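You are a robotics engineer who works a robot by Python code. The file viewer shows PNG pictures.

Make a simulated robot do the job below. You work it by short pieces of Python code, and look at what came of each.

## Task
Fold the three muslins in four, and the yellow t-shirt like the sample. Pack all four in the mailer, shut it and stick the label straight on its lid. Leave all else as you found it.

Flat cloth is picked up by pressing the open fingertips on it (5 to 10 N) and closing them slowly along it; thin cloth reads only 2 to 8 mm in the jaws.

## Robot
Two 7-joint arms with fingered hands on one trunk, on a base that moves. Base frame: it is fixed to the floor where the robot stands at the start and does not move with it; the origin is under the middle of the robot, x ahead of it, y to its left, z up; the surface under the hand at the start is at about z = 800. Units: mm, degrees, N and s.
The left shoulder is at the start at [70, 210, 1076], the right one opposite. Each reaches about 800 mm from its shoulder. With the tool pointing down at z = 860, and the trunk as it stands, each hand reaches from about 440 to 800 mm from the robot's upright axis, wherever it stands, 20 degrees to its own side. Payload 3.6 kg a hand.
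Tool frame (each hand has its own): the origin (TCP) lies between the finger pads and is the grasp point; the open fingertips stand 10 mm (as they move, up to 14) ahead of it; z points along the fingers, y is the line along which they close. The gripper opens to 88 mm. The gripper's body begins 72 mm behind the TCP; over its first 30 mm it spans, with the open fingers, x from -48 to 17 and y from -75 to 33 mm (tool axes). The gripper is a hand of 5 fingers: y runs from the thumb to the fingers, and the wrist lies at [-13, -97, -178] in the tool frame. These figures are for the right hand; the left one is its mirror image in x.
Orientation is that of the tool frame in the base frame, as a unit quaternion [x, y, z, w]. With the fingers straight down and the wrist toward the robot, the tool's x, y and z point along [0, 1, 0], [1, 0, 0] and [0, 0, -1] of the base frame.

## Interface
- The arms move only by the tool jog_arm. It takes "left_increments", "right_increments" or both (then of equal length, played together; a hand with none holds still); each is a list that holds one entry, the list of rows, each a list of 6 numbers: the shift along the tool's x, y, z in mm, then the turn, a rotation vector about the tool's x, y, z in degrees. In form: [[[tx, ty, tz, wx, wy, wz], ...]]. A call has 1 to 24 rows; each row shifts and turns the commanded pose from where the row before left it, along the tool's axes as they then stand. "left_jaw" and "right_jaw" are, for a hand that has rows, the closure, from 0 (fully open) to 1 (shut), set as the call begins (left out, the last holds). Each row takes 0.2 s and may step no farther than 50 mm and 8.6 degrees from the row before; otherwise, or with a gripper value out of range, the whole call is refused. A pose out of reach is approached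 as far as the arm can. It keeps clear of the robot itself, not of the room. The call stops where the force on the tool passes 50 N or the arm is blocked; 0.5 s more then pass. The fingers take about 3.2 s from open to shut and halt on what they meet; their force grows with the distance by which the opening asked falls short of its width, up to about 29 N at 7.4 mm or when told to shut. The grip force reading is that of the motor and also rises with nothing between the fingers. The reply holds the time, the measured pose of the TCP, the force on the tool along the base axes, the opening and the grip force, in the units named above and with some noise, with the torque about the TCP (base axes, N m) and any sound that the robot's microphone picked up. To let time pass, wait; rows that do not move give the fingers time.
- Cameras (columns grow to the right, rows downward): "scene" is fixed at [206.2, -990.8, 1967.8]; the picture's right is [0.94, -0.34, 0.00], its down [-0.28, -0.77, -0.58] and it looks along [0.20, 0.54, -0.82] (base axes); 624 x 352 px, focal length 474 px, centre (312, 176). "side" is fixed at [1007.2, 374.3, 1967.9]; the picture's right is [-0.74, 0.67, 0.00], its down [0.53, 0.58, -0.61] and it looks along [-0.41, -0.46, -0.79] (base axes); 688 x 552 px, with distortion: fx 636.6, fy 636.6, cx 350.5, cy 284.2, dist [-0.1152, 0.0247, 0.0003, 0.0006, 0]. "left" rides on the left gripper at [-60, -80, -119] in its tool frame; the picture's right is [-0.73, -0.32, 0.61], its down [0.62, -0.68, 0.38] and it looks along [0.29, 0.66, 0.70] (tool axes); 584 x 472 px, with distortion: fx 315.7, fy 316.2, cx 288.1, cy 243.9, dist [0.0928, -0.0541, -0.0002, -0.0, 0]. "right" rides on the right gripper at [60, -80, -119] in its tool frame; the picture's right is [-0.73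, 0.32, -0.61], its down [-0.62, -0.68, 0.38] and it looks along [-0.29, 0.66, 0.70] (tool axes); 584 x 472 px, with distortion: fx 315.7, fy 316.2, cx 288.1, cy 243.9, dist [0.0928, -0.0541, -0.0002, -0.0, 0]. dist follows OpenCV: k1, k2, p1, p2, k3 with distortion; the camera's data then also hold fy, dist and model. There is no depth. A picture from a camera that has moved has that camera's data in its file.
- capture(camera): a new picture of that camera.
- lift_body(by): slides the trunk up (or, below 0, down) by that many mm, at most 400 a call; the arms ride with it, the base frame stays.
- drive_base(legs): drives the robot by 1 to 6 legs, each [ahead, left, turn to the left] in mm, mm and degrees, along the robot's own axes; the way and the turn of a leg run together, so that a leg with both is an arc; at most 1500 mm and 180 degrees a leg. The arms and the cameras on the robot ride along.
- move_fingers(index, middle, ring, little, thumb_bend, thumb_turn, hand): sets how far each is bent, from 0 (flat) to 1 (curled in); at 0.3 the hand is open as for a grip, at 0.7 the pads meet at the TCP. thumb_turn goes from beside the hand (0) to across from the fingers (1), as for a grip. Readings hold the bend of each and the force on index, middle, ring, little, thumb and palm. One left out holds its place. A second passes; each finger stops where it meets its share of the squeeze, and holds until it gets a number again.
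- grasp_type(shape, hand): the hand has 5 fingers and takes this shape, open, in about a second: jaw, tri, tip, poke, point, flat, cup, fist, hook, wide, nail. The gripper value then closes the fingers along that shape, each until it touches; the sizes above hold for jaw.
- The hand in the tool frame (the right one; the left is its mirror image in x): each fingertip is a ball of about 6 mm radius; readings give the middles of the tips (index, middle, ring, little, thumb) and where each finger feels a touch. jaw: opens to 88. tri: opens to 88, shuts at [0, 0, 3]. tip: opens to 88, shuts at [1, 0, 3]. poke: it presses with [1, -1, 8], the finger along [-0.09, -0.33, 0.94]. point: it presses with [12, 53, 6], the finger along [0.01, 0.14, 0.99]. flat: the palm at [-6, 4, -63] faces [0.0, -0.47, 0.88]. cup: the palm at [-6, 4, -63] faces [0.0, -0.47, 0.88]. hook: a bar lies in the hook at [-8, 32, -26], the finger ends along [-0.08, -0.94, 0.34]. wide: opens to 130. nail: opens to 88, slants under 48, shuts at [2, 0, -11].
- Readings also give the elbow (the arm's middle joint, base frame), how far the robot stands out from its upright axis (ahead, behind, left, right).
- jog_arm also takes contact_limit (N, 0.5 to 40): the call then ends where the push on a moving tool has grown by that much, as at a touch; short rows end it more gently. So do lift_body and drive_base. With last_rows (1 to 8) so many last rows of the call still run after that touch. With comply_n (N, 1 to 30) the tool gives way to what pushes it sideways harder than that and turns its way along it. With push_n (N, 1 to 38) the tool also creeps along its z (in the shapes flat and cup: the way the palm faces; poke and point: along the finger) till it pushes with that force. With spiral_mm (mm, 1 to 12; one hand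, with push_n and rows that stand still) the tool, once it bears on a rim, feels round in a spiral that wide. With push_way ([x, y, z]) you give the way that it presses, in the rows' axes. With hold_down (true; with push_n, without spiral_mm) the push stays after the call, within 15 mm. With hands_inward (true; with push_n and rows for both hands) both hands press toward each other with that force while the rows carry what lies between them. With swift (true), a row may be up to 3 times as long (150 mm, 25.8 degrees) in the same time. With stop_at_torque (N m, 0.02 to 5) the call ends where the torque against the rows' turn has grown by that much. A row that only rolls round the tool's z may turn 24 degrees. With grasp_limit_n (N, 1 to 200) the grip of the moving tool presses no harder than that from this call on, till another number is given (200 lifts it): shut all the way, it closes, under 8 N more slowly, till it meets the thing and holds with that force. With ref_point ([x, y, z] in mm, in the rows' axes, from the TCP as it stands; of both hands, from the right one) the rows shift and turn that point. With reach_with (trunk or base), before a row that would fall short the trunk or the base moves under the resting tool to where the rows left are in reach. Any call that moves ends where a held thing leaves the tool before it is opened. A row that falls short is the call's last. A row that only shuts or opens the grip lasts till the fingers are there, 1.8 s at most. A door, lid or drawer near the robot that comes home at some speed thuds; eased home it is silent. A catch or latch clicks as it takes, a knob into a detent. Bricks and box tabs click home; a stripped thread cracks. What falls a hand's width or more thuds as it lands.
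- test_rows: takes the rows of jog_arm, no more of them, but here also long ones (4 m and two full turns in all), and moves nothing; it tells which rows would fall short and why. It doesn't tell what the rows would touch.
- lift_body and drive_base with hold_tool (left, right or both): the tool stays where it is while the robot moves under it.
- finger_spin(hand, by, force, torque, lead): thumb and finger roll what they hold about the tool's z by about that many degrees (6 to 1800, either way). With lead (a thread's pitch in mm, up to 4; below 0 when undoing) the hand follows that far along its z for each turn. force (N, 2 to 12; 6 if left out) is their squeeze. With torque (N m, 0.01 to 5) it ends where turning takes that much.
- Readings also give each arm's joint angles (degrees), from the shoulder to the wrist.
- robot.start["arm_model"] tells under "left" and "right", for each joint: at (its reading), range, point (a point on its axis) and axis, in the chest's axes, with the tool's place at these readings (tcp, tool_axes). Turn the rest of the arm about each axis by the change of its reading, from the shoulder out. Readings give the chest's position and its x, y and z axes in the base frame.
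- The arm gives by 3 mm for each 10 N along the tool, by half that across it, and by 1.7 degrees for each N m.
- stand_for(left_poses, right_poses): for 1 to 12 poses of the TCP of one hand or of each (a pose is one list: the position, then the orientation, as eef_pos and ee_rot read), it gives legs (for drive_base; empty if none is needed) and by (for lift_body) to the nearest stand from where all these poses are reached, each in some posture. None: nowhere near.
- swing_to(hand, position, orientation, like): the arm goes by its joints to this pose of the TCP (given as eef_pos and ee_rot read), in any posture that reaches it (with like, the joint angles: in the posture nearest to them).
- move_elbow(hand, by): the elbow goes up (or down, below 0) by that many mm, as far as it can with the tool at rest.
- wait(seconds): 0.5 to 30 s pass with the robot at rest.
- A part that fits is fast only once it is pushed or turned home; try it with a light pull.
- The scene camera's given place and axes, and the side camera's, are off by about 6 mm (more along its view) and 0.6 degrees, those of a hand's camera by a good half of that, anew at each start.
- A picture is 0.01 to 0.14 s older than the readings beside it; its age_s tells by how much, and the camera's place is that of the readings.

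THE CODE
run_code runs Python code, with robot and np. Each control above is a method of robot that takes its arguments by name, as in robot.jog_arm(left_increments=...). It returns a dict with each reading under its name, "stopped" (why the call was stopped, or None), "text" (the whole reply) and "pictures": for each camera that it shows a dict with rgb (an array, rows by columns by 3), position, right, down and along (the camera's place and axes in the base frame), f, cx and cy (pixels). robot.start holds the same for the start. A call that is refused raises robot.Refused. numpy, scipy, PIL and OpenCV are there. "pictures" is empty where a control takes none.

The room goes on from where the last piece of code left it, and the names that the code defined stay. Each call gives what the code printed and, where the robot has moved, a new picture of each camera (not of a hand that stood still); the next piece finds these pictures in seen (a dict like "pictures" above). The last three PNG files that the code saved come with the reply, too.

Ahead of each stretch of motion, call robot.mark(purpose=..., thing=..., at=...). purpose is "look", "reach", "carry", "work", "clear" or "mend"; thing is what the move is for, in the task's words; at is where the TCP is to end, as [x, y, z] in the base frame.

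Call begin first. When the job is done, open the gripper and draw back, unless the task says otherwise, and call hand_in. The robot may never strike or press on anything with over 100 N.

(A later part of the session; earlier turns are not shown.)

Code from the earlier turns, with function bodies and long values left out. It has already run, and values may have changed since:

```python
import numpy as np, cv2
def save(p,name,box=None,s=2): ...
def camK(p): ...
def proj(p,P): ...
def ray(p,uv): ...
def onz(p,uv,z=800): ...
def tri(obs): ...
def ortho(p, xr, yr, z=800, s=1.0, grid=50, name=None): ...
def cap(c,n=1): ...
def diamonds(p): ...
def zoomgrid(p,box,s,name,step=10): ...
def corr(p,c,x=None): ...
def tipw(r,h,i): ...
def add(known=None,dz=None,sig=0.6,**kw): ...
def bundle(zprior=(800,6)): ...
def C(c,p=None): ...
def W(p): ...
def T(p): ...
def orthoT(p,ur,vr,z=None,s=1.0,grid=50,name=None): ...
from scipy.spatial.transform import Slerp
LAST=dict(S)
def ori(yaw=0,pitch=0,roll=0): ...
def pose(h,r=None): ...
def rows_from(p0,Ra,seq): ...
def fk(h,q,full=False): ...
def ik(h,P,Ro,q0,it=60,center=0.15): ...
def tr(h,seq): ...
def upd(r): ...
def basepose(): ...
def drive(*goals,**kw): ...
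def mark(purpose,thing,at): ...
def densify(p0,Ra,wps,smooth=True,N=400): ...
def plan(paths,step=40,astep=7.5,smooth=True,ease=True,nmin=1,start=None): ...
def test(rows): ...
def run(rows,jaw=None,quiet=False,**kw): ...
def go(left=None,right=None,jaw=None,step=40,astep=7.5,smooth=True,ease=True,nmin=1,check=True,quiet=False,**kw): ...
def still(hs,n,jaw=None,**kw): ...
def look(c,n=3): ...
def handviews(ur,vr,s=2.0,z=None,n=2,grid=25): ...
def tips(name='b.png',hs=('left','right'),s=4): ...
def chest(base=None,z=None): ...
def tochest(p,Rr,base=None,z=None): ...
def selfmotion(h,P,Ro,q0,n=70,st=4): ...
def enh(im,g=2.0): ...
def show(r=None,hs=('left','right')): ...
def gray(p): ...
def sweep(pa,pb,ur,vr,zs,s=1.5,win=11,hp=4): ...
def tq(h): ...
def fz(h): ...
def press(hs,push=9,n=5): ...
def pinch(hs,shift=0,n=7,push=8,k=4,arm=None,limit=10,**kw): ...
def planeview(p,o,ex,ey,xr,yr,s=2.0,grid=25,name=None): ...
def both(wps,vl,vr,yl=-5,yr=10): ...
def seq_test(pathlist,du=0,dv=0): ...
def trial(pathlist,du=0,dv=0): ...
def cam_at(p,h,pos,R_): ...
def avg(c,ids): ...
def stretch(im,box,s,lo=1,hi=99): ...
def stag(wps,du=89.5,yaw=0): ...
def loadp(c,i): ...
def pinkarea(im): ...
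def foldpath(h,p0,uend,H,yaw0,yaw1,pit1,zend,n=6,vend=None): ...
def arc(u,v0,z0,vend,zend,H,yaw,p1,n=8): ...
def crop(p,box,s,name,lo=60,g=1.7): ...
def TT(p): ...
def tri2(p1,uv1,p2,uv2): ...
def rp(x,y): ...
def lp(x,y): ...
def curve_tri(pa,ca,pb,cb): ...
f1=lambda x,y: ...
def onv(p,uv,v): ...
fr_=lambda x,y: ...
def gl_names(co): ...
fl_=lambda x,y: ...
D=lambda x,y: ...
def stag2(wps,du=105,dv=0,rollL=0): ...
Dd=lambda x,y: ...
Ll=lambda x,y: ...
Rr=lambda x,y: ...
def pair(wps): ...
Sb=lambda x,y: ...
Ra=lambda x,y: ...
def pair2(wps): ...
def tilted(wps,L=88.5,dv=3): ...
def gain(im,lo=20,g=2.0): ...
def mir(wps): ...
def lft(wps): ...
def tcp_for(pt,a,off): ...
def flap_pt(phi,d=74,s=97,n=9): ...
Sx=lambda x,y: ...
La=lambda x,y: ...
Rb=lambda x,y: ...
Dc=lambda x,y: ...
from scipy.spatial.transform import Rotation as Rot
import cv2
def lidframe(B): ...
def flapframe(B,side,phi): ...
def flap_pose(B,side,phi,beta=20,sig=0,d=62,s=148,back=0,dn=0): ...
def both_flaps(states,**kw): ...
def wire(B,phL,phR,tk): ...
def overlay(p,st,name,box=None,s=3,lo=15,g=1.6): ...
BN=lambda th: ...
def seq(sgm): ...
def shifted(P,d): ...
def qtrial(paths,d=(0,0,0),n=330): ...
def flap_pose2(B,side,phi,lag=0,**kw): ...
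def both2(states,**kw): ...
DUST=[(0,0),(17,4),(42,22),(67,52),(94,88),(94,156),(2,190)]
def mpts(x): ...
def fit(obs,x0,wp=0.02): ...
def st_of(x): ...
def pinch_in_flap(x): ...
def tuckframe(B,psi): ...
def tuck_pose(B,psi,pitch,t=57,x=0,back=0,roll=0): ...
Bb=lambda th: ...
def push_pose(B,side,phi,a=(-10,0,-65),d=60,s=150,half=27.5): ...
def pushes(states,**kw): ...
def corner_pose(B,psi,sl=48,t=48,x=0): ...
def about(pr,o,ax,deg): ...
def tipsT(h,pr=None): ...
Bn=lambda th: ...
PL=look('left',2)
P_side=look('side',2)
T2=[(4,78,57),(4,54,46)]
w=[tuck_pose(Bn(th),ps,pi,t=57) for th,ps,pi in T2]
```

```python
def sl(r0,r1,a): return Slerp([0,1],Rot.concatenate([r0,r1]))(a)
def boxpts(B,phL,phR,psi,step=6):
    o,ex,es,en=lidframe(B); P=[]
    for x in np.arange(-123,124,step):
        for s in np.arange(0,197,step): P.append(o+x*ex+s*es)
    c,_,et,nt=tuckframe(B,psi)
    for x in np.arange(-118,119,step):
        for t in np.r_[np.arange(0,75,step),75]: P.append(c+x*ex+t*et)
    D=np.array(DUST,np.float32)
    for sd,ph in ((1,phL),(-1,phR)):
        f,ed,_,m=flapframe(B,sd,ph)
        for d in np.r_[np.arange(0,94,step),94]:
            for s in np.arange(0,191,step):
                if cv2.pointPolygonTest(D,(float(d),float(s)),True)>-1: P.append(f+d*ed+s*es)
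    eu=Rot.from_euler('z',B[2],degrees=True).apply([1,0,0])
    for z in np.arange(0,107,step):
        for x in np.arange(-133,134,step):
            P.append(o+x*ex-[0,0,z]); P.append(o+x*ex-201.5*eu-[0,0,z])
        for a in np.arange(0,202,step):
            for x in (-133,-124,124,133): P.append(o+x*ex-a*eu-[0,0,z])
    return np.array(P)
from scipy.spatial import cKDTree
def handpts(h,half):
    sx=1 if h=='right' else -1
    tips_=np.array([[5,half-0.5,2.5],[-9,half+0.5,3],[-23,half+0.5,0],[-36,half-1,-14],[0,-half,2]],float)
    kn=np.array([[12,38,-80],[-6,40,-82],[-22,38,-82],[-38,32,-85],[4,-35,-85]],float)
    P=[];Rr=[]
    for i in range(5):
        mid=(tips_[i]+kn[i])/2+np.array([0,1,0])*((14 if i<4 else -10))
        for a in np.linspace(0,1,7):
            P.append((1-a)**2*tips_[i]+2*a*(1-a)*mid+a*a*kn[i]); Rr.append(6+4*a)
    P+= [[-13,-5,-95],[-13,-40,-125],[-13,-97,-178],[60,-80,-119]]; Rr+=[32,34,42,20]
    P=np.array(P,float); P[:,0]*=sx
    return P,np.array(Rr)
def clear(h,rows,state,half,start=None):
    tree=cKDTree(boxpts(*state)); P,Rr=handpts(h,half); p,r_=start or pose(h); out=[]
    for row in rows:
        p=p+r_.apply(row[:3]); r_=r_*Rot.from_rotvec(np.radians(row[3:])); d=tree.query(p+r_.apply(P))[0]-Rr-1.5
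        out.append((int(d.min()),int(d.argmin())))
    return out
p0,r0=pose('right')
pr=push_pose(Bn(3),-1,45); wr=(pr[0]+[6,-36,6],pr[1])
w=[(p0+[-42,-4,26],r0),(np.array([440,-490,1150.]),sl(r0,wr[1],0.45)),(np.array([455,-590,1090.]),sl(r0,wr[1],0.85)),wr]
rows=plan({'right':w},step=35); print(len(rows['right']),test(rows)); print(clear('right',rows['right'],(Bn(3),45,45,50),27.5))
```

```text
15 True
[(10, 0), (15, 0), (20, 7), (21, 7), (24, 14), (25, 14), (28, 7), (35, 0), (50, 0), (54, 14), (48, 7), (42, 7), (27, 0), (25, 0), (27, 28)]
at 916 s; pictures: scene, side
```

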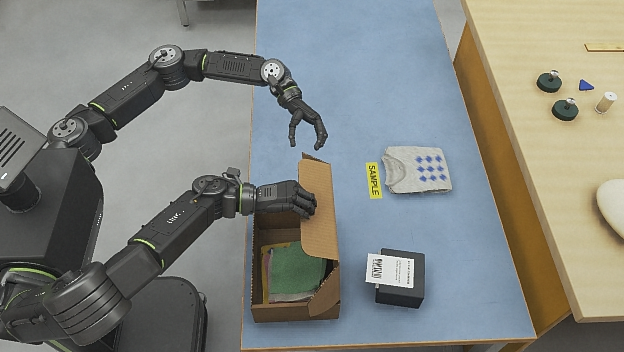

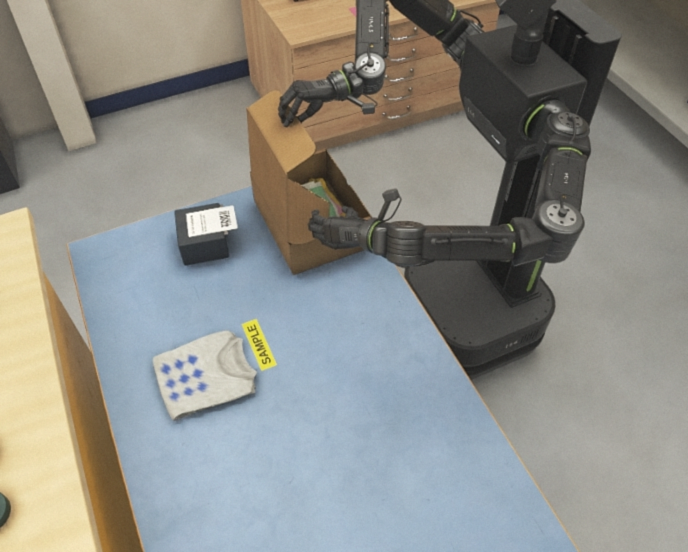

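```python
mark('reach','mailer dust flaps',pr[0])
r=still(['right'],2,jaw=0.5,quiet=True)
r=go(right=w,step=35)
PL=look('left',2);PR=look('right',2);P_side=look('side',2)
st_=(Bn(3),45,45,50)
overlay(P_side,st_,'a.png',(180,20,400,290),3.6)
overlay(PL,st_,'b.png',(250,0,584,472),2)
overlay(PR,st_,'c.png',(0,0,334,472),2)
```

```text
t 921.6 stopped: None base [-119.0, -343.8, -0.6]
  right [ 509.5 -575.4 1058.6] ypr [10.9 -0.3 64.8] F [-0.6  1.1 -2.4] tq(tool) [-0.19  0.24 -0.11] gap 43.0 gf 0.0 ff [0.0, 0.0, 0.0, 0.0, 0.0, 0.0] q [95, 54, -88, 65, 151, -55, 7]
at 922 s; pictures: scene, right, side, a.png, b.png, c.png
```

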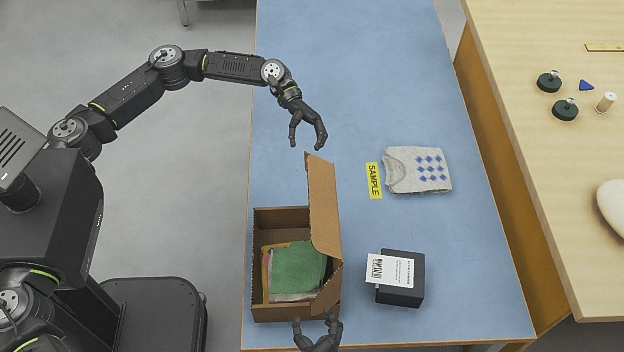

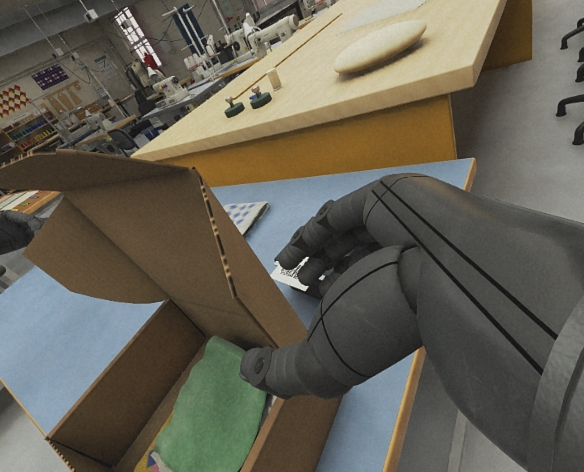

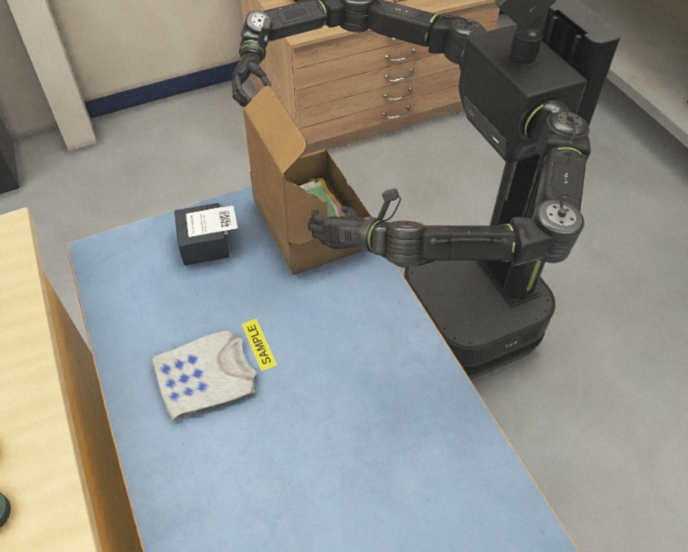

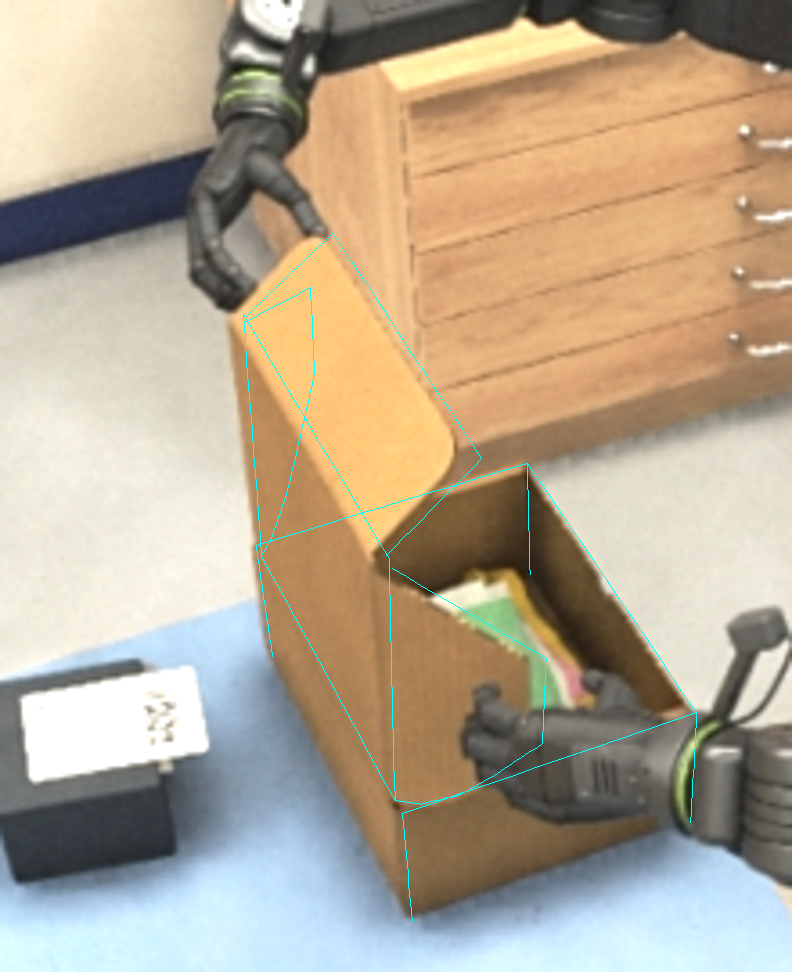

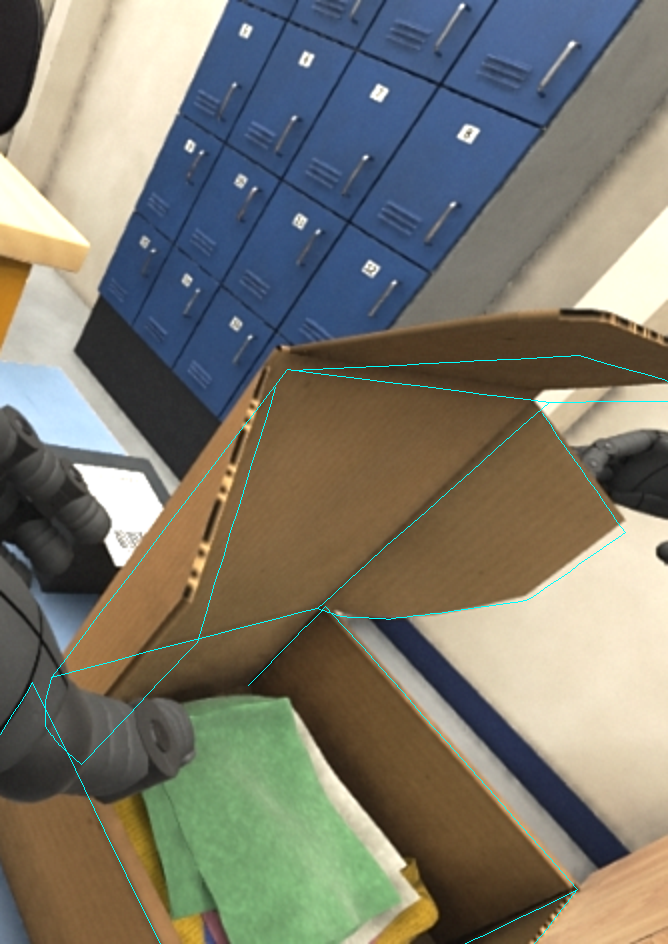

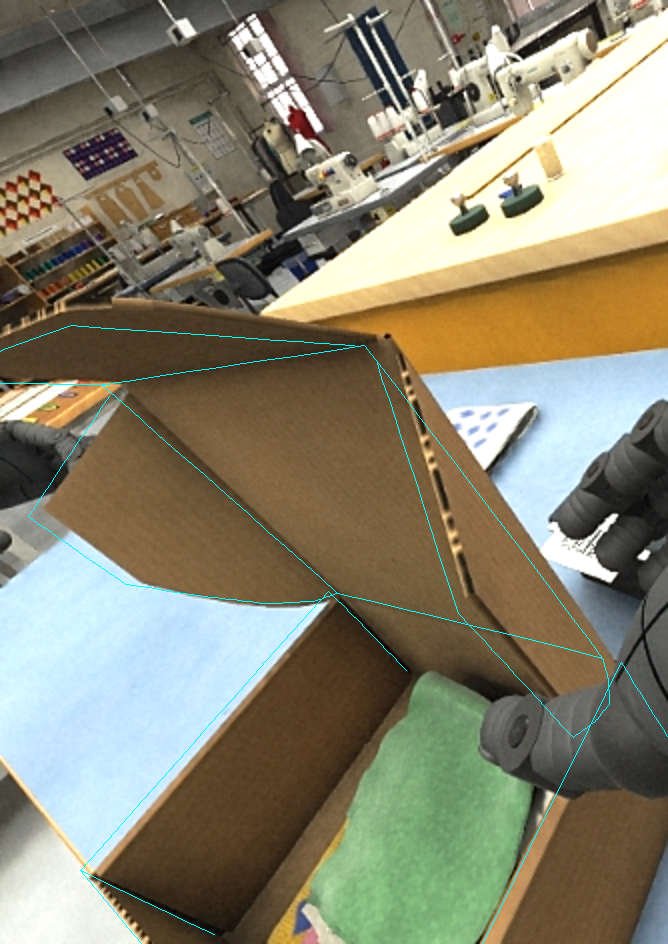

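```python
obs=[(PL,np.array([250,0]),2,{'topL':(275,348),'fcL':(187,602),'fcR':(623,521),'flR':(525,595),'FR':(578,888)}),(PR,np.array([0,0]),2,{'topR':(387,335),'fcR':(468,595),'fcL':(45,510),'flL':(135,582),'FL':(88,877)})]
x=fit(obs,[572.5,-361,0.6,1,45,45,45],wp=0.2)
Bn=lambda th:(x[0],x[1],x[2],th)
def pushes2(states,**kw): return {h:[push_pose(Bn(th),sd,ph,**kw) for th,ph in states] for h,sd in (('left',1),('right',-1))}
S1=[(0.5,44),(1,58),(2,72),(3,85),(4,96)]
S2=[(12,96),(24,95),(36,94),(48,93)]
print(qtrial([pushes2(S1),pushes2(S2)]))
for h in ('left','right'): print(h,[p.round(0).tolist() for p,_ in pushes2(S1+S2)[h]])
print(LAST['left_fingertips'],LAST['right_fingertips'])
for th,ph in S1+S2:
    o=[]
    for h,sd in (('left',1),('right',-1)):
        X=tipsT(h,push_pose(Bn(th),sd,ph)); f,ed,es,m=flapframe(Bn(th),sd,ph); o.append(np.c_[(X-f)@ed,(X-f)@es,(X-f)@m][[0,1,2,4]].round(0).tolist())
    print(th,ph,o[0])
```

```text
fit [ 5.741e+02 -3.652e+02  2.000e-01  1.300e+00  4.440e+01  4.510e+01
  4.500e+01] rms mm 2.5
every row is in reach
left [[510.0, -187.0, 1054.0], [498.0, -197.0, 1053.0], [487.0, -209.0, 1052.0], [481.0, -222.0, 1051.0], [477.0, -234.0, 1049.0], [457.0, -234.0, 1038.0], [431.0, -233.0, 1016.0], [410.0, -232.0, 990.0], [396.0, -231.0, 959.0]]
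right [[511.0, -544.0, 1054.0], [499.0, -534.0, 1053.0], [488.0, -521.0, 1052.0], [481.0, -508.0, 1051.0], [477.0, -497.0, 1049.0], [458.0, -497.0, 1038.0], [432.0, -498.0, 1016.0], [411.0, -499.0, 990.0], [396.0, -500.0, 959.0]]
[[-4.5, 28.3, 3.1], [9.4, 27.6, 2.9], [23.1, 28.2, 0.8], [35.7, 29.7, -10.1], [0.8, -28.4, 1.7]] [[4.9, 27.6, 2.8], [-8.9, 28.3, 3.3], [-22.6, 28.0, -0.1], [-35.3, 29.9, -10.5], [0.2, -29.1, 1.8]]
0.5 44 [[59.0, 149.0, 8.0], [63.0, 136.0, 12.0], [67.0, 125.0, 19.0], [107.0, 145.0, -23.0]]
1 58 [[59.0, 149.0, 7.0], [62.0, 136.0, 13.0], [65.0, 125.0, 20.0], [113.0, 145.0, -11.0]]
2 72 [[59.0, 149.0, 7.0], [61.0, 136.0, 13.0], [62.0, 125.0, 21.0], [116.0, 146.0, 3.0]]
3 85 [[59.0, 149.0, 7.0], [60.0, 136.0, 13.0], [59.0, 125.0, 21.0], [116.0, 147.0, 15.0]]
4 96 [[59.0, 149.0, 7.0], [59.0, 136.0, 13.0], [57.0, 125.0, 20.0], [113.0, 148.0, 26.0]]
12 96 [[60.0, 149.0, 7.0], [61.0, 136.0, 13.0], [61.0, 125.0, 21.0], [113.0, 156.0, 26.0]]
24 95 [[60.0, 149.0, 7.0], [64.0, 137.0, 13.0], [66.0, 126.0, 21.0], [111.0, 167.0, 25.0]]
36 94 [[60.0, 149.0, 7.0], [67.0, 138.0, 14.0], [72.0, 128.0, 21.0], [106.0, 178.0, 24.0]]
48 93 [[61.0, 149.0, 7.0], [69.0, 140.0, 14.0], [76.0, 131.0, 21.0], [100.0, 187.0, 22.0]]
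at 922 s; pictures: scene, side
```

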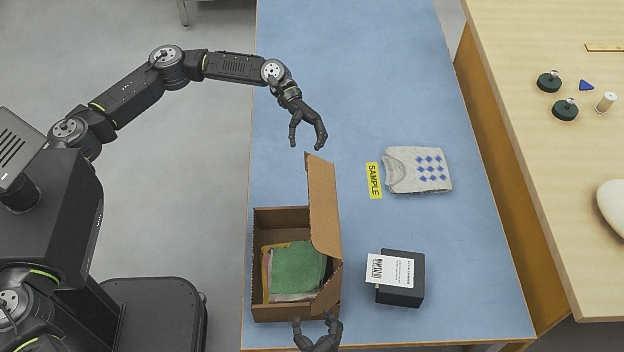

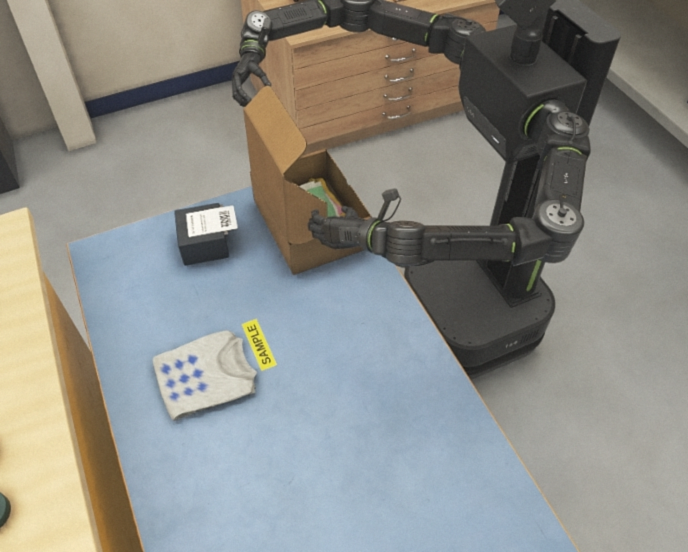

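```python
Bn=lambda th:(573.5,-363.5,0.4,th)
def pushes3(states): return {h:[push_pose(Bn(th),sd,ph,d=d) for th,ph,d in states] for h,sd in (('left',1),('right',-1))}
S1=[(0.8,42,63),(1,56,61.5),(1.5,71,60),(2,86,58.5),(2.5,99,57.5)]
P=pushes3(S1)
mark('work','mailer dust flaps',P['right'][-1][0])
r=go(**P,step=10)
PL=look('left',2);PR=look('right',2);P_side=look('side',2);P_scene=look('scene',2)
st_=(Bn(2.5),96,96,45)
overlay(P_scene,st_,'a.png',(230,110,440,345),4)
overlay(PL,st_,'b.png',(250,0,584,472),2)
overlay(PR,st_,'c.png',(0,0,334,472),2)
```

```text
t 924.6 stopped: None base [-119.0, -343.8, -0.6]
  left [ 482.1 -234.9 1051.7] ypr [ -9.4   0.4 -65. ] F [-3.4  3.7  0.1] tq(tool) [-0.54  0.08 -0.06] gap 43.0 gf 0.1 ff [2.4, 0.0, 0.0, 0.0, 0.0, 0.0] q [94, 53, -89, 89, 135, -33, 28]
  right [ 483.5 -493.5 1051.6] ypr [10.2  0.3 65.2] F [-1.  -2.  -2.2] tq(tool) [-0.32  0.24 -0.1 ] gap 43.8 gf 0.1 ff [2.5, 0.0, 0.1, 0.1, 0.0, 0.1] q [90, 55, -83, 85, 138, -41, 22]
at 925 s; pictures: scene, right, left, side, a.png, b.png, c.png
```

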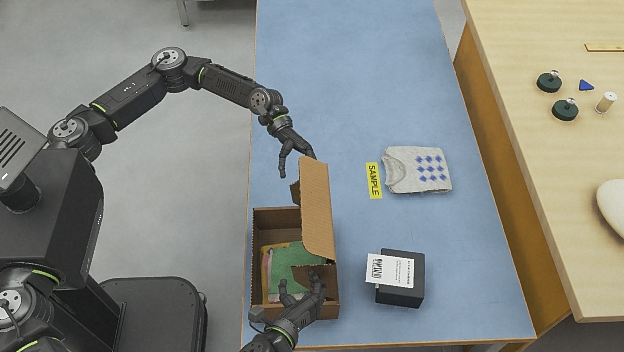

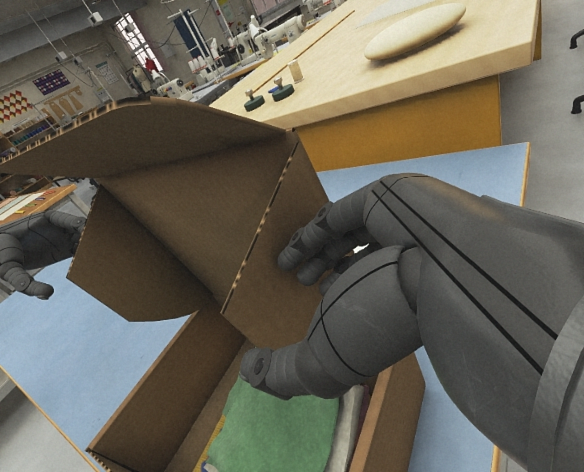

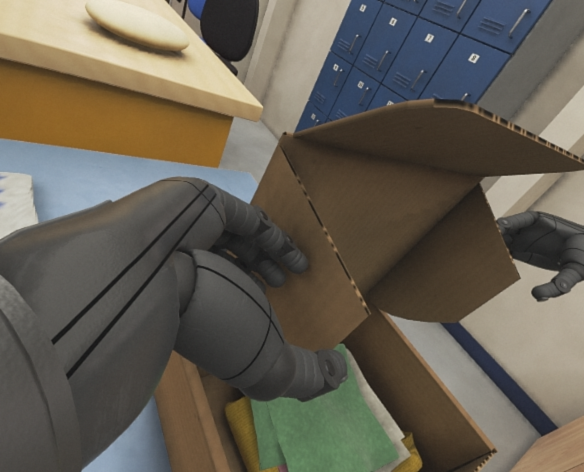

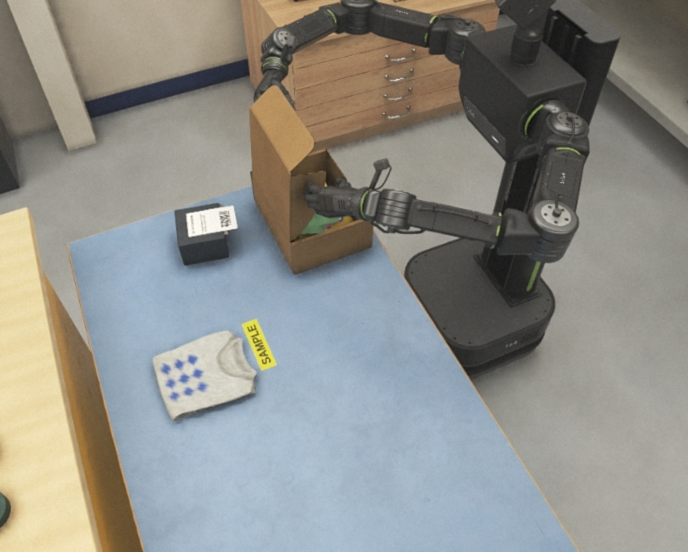

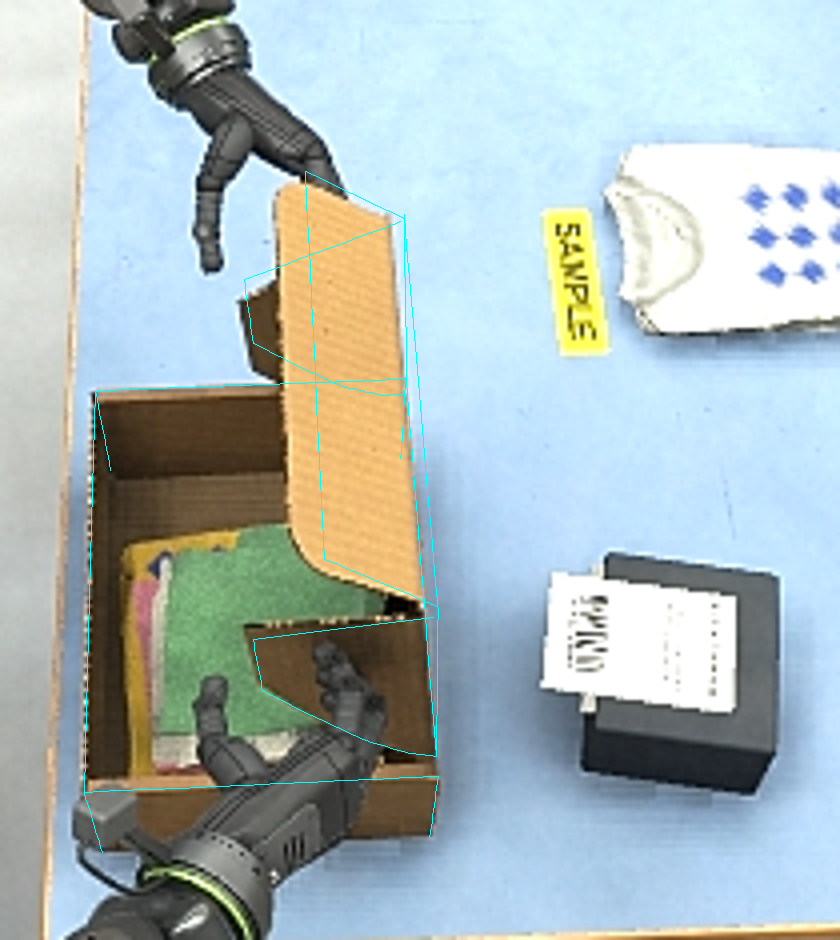

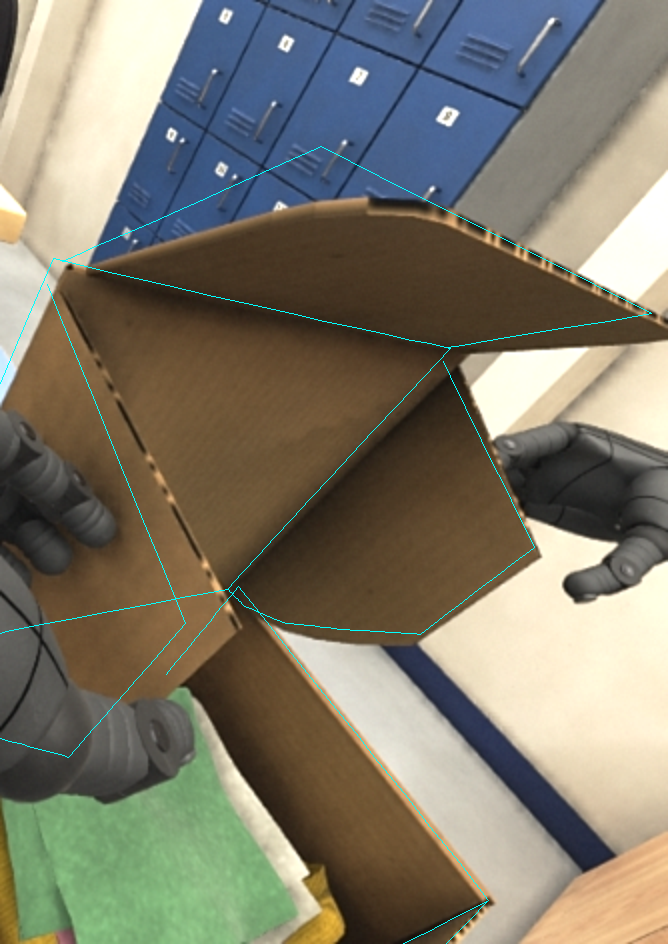

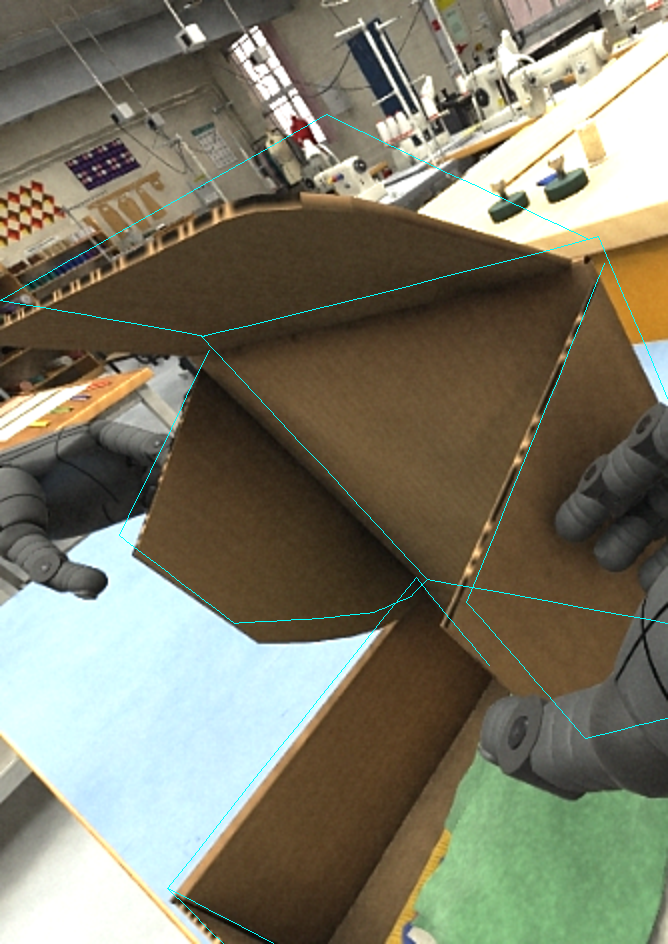

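```python
o,ex,es,en=lidframe(Bn(5))
def swing(h,deg,out=0):
    sd=1 if h=='left' else -1
    p,r_=pose(h); tip=tipsT(h)[0]; t2=o+Rot.from_rotvec(-np.radians(deg)*ex).apply(tip-o)
    return (p+(t2-tip)+sd*out*ex,r_)
P={h:[swing(h,a,out) for a,out in ((8,0),(17,0.5),(27,1),(37,1.5),(47,2))] for h in ('left','right')}
print([p.round(0).tolist() for p,_ in P['left']]); print(qtrial([P]))
mark('work','mailer lid',P['right'][-1][0])
r=go(left=P['left'][:3],right=P['right'][:3],step=12)
P_side=look('side',2);PL=look('left',2);PR=look('right',2)
st_=(Bn(32),101,101,52)
overlay(P_side,st_,'a.png',(180,60,420,290),3.6)
overlay(PL,st_,'b.png',(250,0,584,472),2)
overlay(PR,st_,'c.png',(0,0,334,472),2)
```

```text
[[462.0, -235.0, 1041.0], [442.0, -235.0, 1026.0], [423.0, -234.0, 1006.0], [407.0, -234.0, 983.0], [395.0, -234.0, 958.0]]
every row is in reach
t 927.4 stopped: None base [-119.0, -343.8, -0.6]
  left [ 421.5 -234.  1006.5] ypr [ -9.4  -0.3 -65.1] F [-3.6  1.6  0.3] tq(tool) [-0.45  0.13 -0.04] gap 44.8 gf 0.0 ff [0.0, 0.1, 0.0, 0.0, 0.0, 0.0] q [90, 63, -92, 106, 130, -24, 32]
  right [ 424.1 -494.4 1006.2] ypr [10.3  0.3 65.1] F [-0.6  0.6 -2.1] tq(tool) [-0.14  0.23 -0.09] gap 43.8 gf 0.0 ff [0.1, 0.0, 0.0, 0.0, 0.0, 0.0] q [84, 66, -84, 101, 137, -32, 21]
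at 927 s; pictures: scene, right, left, side, a.png, b.png, c.png
```

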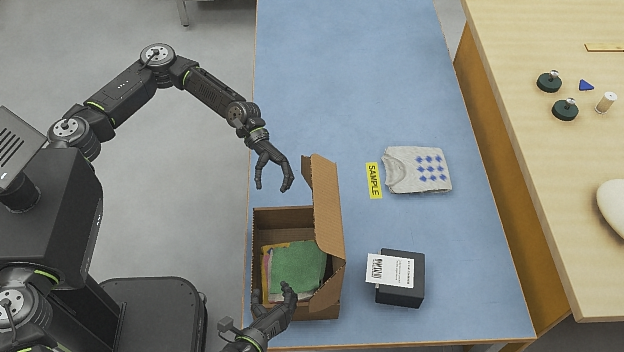

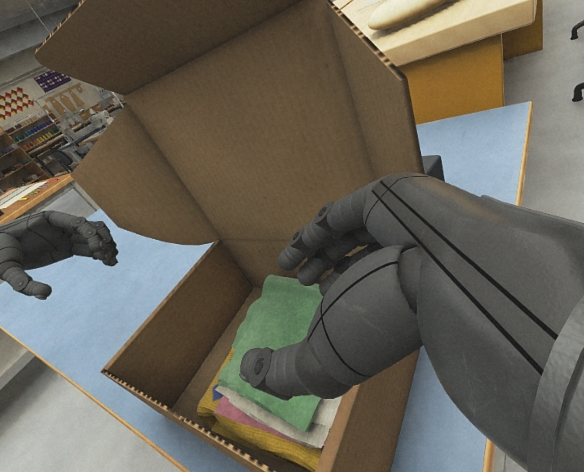

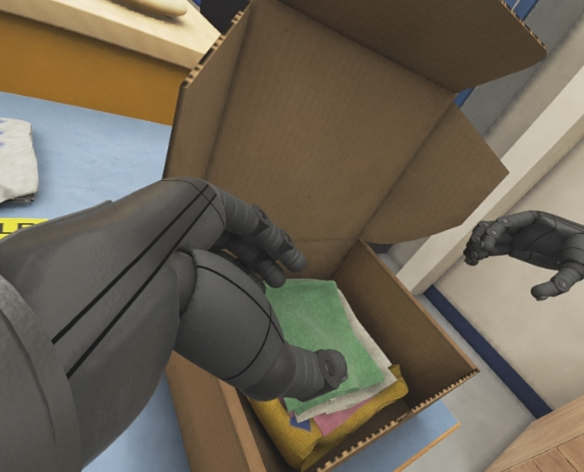

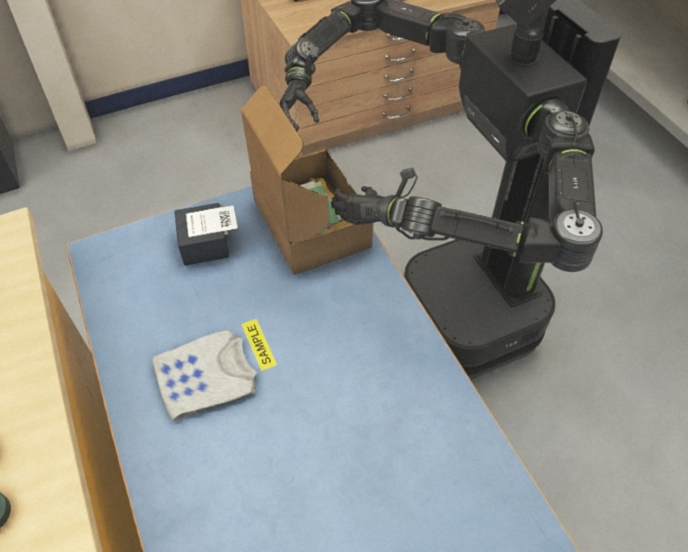

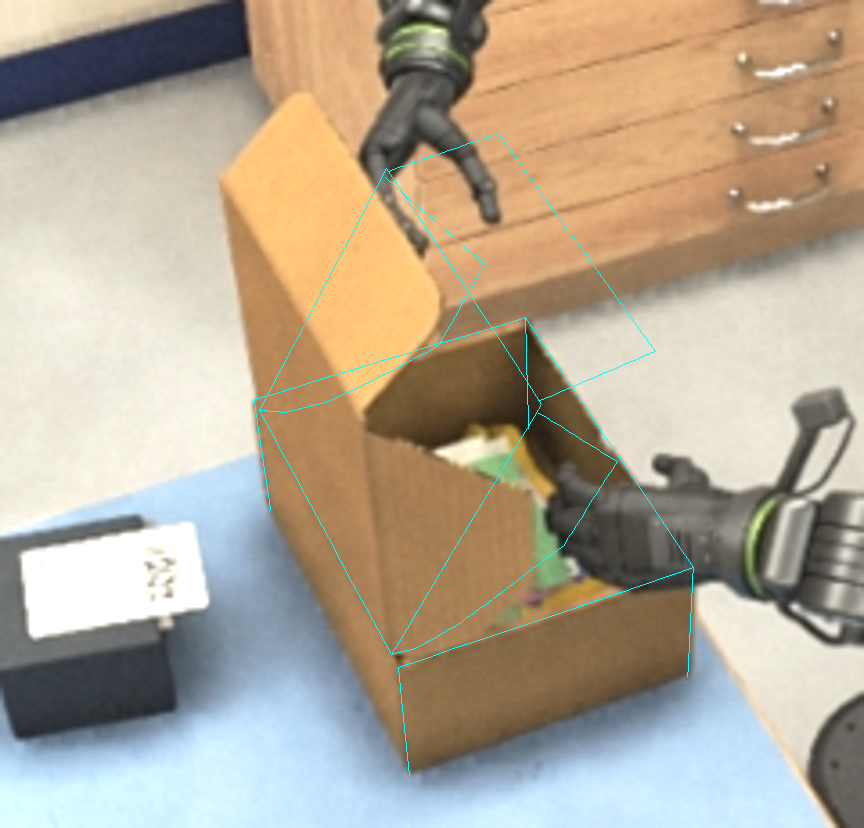

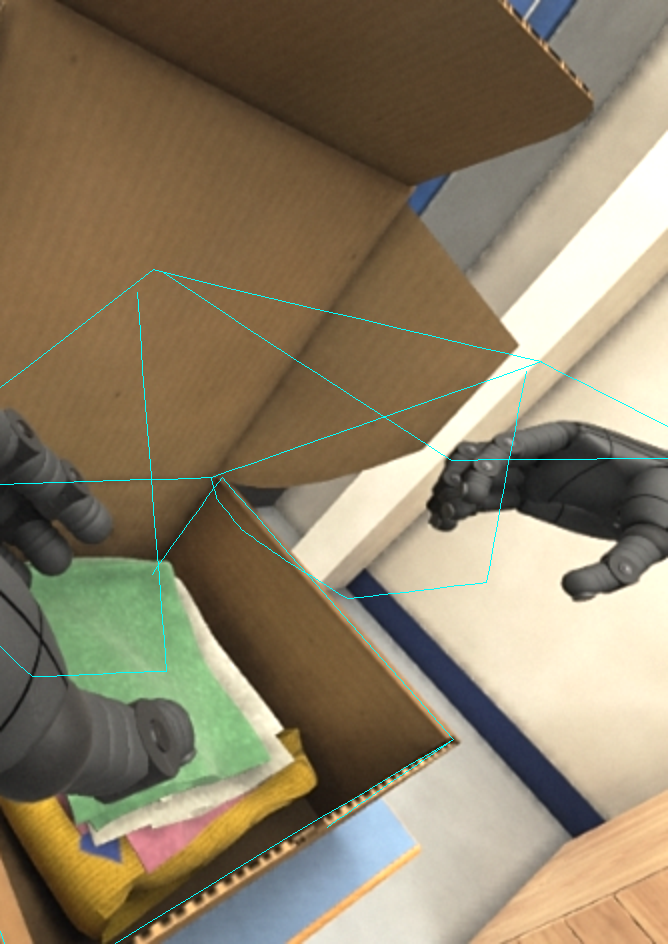

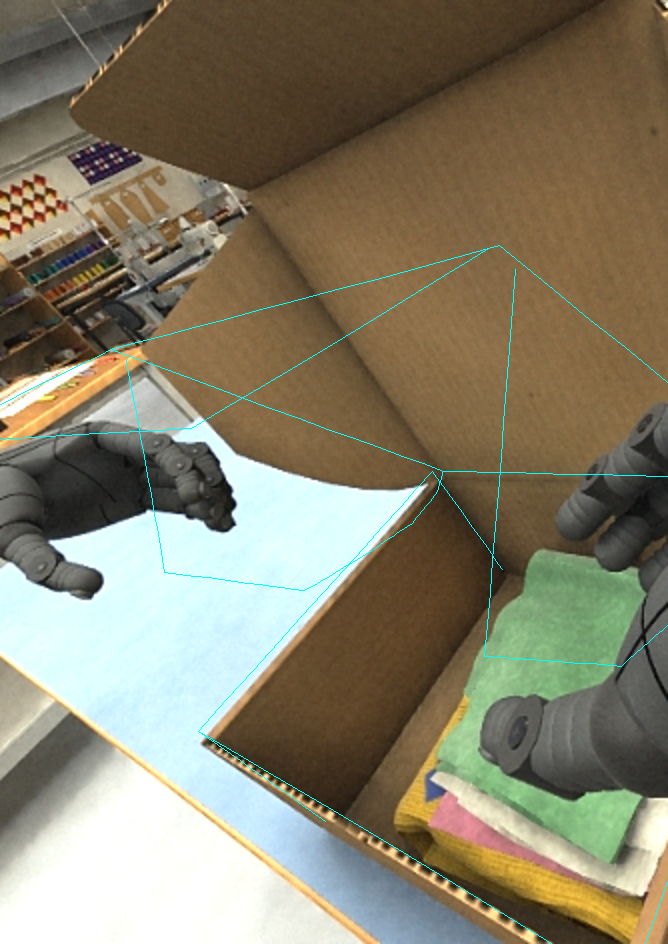

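```python
obs=[(PL,np.array([250,0]),2,{'topR':(412,186),'fcR':(518,346),'flR':(421,451),'FR':(459,741)}),(PR,np.array([0,0]),2,{'topL':(247,190),'fcL':(142,346),'flL':(238,453),'FL':(202,743)})]
x=fit(obs,[573.5,-363.5,0.4,0,50,50,45],wp=0.2)
P_scene=look('scene',2)
overlay(P_side,st_of(x),'a.png',(180,20,400,290),3.6)
overlay(P_scene,st_of(x),'b.png',(230,110,440,345),4)
```

```text
fit [ 571.8 -367.1    0.8   -2.3   77.5   56.3   45. ] rms mm 2.6
at 927 s; pictures: a.png, b.png
```

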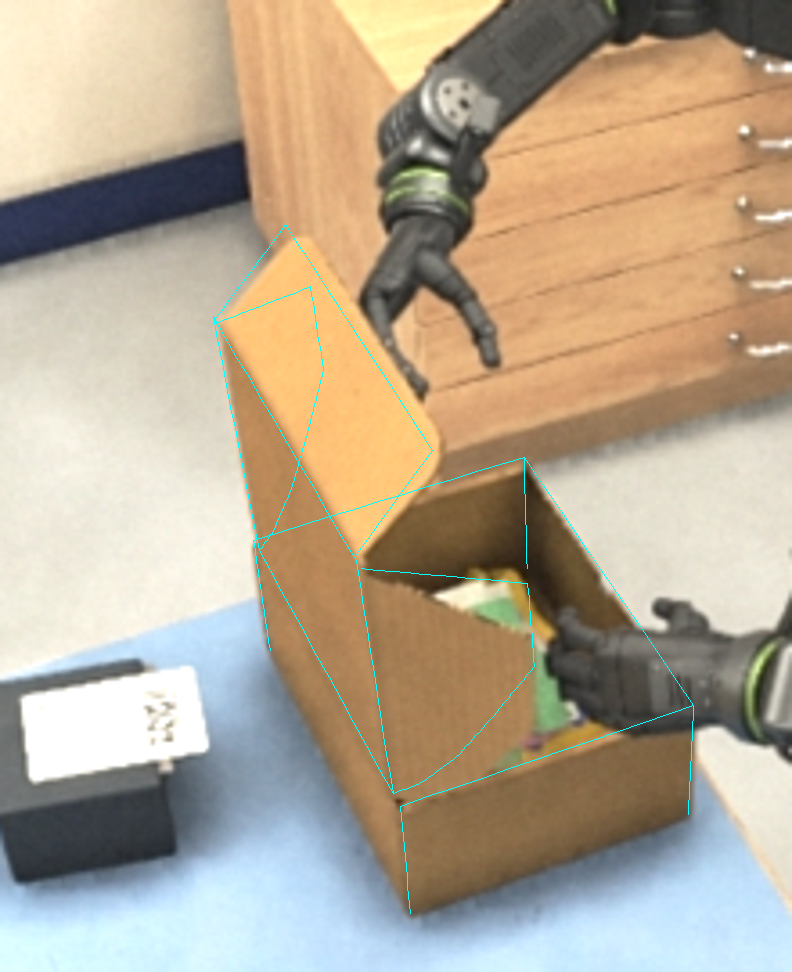

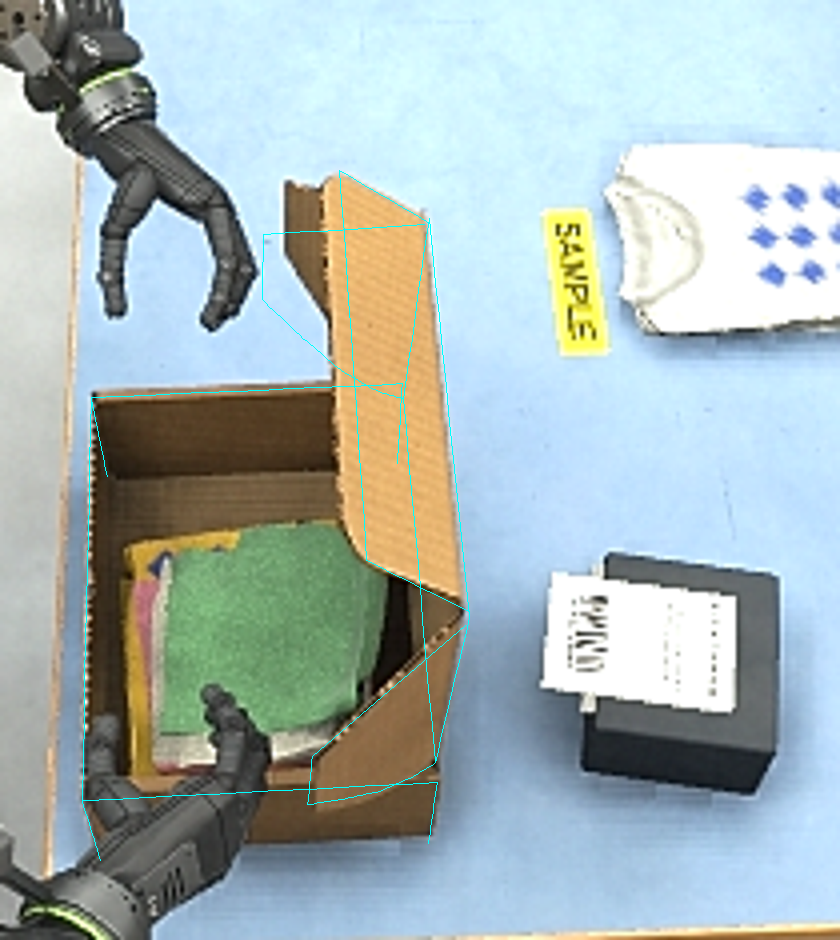

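```python
Bn=lambda th:(573,-363.5,0.5,th)
def side_grip(B,side,phi,d=60,s=148,alpha=22,beta=25,half=37,thr=None):
    f,ed,es,m=flapframe(B,side,phi)
    _,ex,es2,en=lidframe(B if thr is None else B[:3]+(thr,)); exs=side*ex; a=np.radians(alpha); b=np.radians(beta)
    y=np.cos(a)*en-np.sin(a)*exs; zh=-np.sin(a)*en-np.cos(a)*exs; z=np.cos(b)*zh-np.sin(b)*es2
    r_=Rot.from_matrix(np.c_[np.cross(y,z),y,z])
    return (f+d*ed+s*es+7.5*m-r_.apply([0,-half-0.7,1.7]),r_)
def sg(states,**kw): return {h:[side_grip(Bn(th),sd,ph,d=d,**kw) for th,ph,d in states] for h,sd in (('left',1),('right',-1))}
HALF=37
def ltips(h,pr,half):
    sx=1 if h=='right' else -1
    t=np.array([[5*sx,half,2.7],[-9*sx,half+0.5,3.2],[-23*sx,half+0.5,0],[-35.5*sx,half+1,-12],[0,-half-0.7,1.7]]); return pr[0]+pr[1].apply(t)
G1=[(-2,36,66),(-2,54,64),(-1.5,68,62.5),(-1,82,61),(0,94,60)]
G2=[(12,94,60),(26,94,60),(40,93.5,60),(55,93,60)]
for (th,ph,d),pr in zip(G1+G2,sg(G1+G2)['left']):
    o,ex,es,en=lidframe(Bn(th)); X=ltips('left',pr,HALF)
    print(th,ph,pr[0].round(0),'x,s,n',np.c_[(X-o)@ex,(X-o)@es,(X-o)@en].round(0).tolist(),'zmin',X[:,2].min().round(0))
P=sg(G1)
for h,sd in (('left',1),('right',-1)):
    p,r_=pose(h); P[h]=[(np.array([452,-363.5+sd*205,1032.]),sl(r_,P[h][0][1],0.4)),(np.array([520,-363.5+sd*222,1050.]),sl(r_,P[h][0][1],0.8))]+P[h]
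print(qtrial([P,sg(G2)]))
rows=plan({h:P[h][:3] for h in P},step=30)
for h in rows: print(h,clear(h,rows[h],(Bn(-2),55,55,54),HALF))
```

```text
-2 36 [ 580. -197. 1057.] x,s,n [[148.0, 152.0, 35.0], [153.0, 139.0, 38.0], [161.0, 128.0, 41.0], [176.0, 122.0, 48.0], [179.0, 148.0, -33.0]] zmin 1028.0
-2 54 [ 565. -211. 1057.] x,s,n [[134.0, 152.0, 21.0], [139.0, 139.0, 23.0], [147.0, 128.0, 27.0], [162.0, 122.0, 33.0], [165.0, 148.0, -47.0]] zmin 1028.0
-1.5 68 [ 556. -225. 1057.] x,s,n [[121.0, 152.0, 13.0], [126.0, 139.0, 16.0], [134.0, 128.0, 19.0], [149.0, 122.0, 25.0], [152.0, 148.0, -55.0]] zmin 1029.0
-1 82 [ 551. -239. 1057.] x,s,n [[106.0, 152.0, 9.0], [111.0, 139.0, 11.0], [119.0, 128.0, 15.0], [134.0, 122.0, 21.0], [137.0, 148.0, -59.0]] zmin 1029.0
0 94 [ 547. -252. 1057.] x,s,n [[94.0, 152.0, 8.0], [99.0, 139.0, 10.0], [107.0, 128.0, 14.0], [122.0, 122.0, 20.0], [125.0, 148.0, -60.0]] zmin 1030.0
12 94 [ 517. -252. 1048.] x,s,n [[94.0, 152.0, 8.0], [99.0, 139.0, 10.0], [107.0, 128.0, 14.0], [122.0, 122.0, 20.0], [125.0, 148.0, -60.0]] zmin 1031.0
26 94 [ 485. -252. 1031.] x,s,n [[94.0, 152.0, 8.0], [99.0, 139.0, 10.0], [107.0, 128.0, 14.0], [122.0, 122.0, 20.0], [125.0, 148.0, -60.0]] zmin 1015.0
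40 93.5 [ 457. -252. 1006.] x,s,n [[94.0, 152.0, 8.0], [99.0, 139.0, 10.0], [107.0, 128.0, 14.0], [122.0, 122.0, 20.0], [125.0, 148.0, -60.0]] zmin 983.0
55 93 [ 436. -252.  973.] x,s,n [[95.0, 152.0, 8.0], [100.0, 139.0, 10.0], [108.0, 128.0, 14.0], [123.0, 122.0, 20.0], [126.0, 148.0, -60.0]] zmin 943.0
left hand would fall short: row 3 (row 3: joint 5, 6 at its end (1 is at the shoulder); short by 20.0 mm and 1.0 degrees; another posture of the arm reaches the last pose; with reach_with the robot looks for a place from which the rows are in reach)
right hand would fall short: row 3, 4 (row 3: joint 5, 6 at its end (1 is at the shoulder); short by 53.0 mm and 2.0 degrees; another posture of the arm reaches the last pose; with reach_with the robot looks for a place from which the rows are in reach)
left [(13, 17), (13, 9), (14, 1), (13, 0), (26, 0), (44, 0), (44, 28), (33, 28), (26, 28), (21, 28)]
right [(13, 11), (14, 9), (15, 1), (13, 0), (22, 0), (41, 0), (43, 28), (32, 28), (25, 28), (21, 28)]
at 927 s; pictures: scene, side
```

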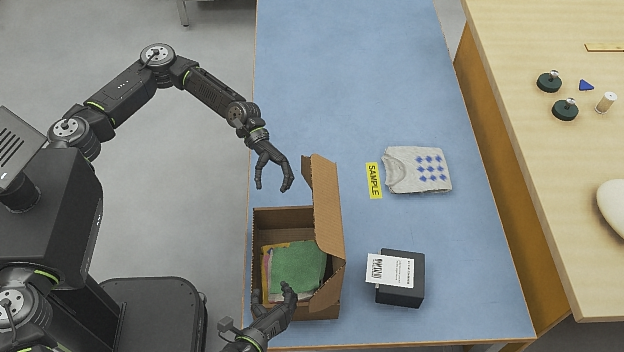

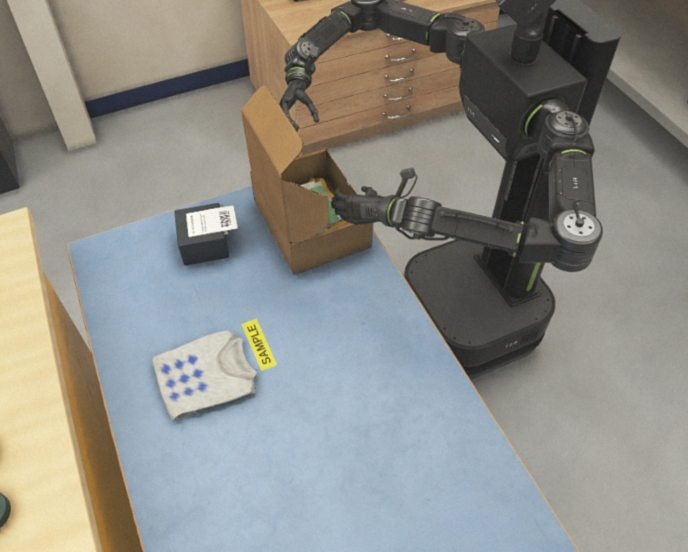

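```python
def sg2(states,beta=25): return {h:[side_grip(Bn(th),sd,ph,d=d,alpha=al,beta=beta,half=HALF) for th,ph,d,al in states] for h,sd in (('left',1),('right',-1))}
for beta in (25,15,35):
  for a0,a1,a2 in ((4,10,18),(10,14,20),(0,5,16)):
    G1=[(-2,38,66,a0),(-2,54,64,a1),(-1.5,68,62.5,(a1+a2)/2),(-1,82,61,a2),(0,94,60,a2)]
    G2=[(12,94,60,a2),(26,94,60,a2),(40,93.5,60,a2),(55,93,60,a2)]
    P=sg2(G1,beta)
    for h,sd in (('left',1),('right',-1)):
        p,r_=pose(h); P[h]=[(np.array([452,-363.5+sd*200,1032.]),sl(r_,P[h][0][1],0.4)),(np.array([520,-363.5+sd*212,1050.]),sl(r_,P[h][0][1],0.8))]+P[h]
    print(beta,a0,a1,a2,qtrial([P,sg2(G2,beta)],n=130))
```

```text
25 4 10 18 every row is in reach
25 10 14 20 every row is in reach
25 0 5 16 every row is in reach
15 4 10 18 every row is in reach
15 10 14 20 every row is in reach
15 0 5 16 every row is in reach
35 4 10 18 every row is in reach
35 10 14 20 every row is in reach
35 0 5 16 every row is in reach
at 927 s; pictures: scene, side
```

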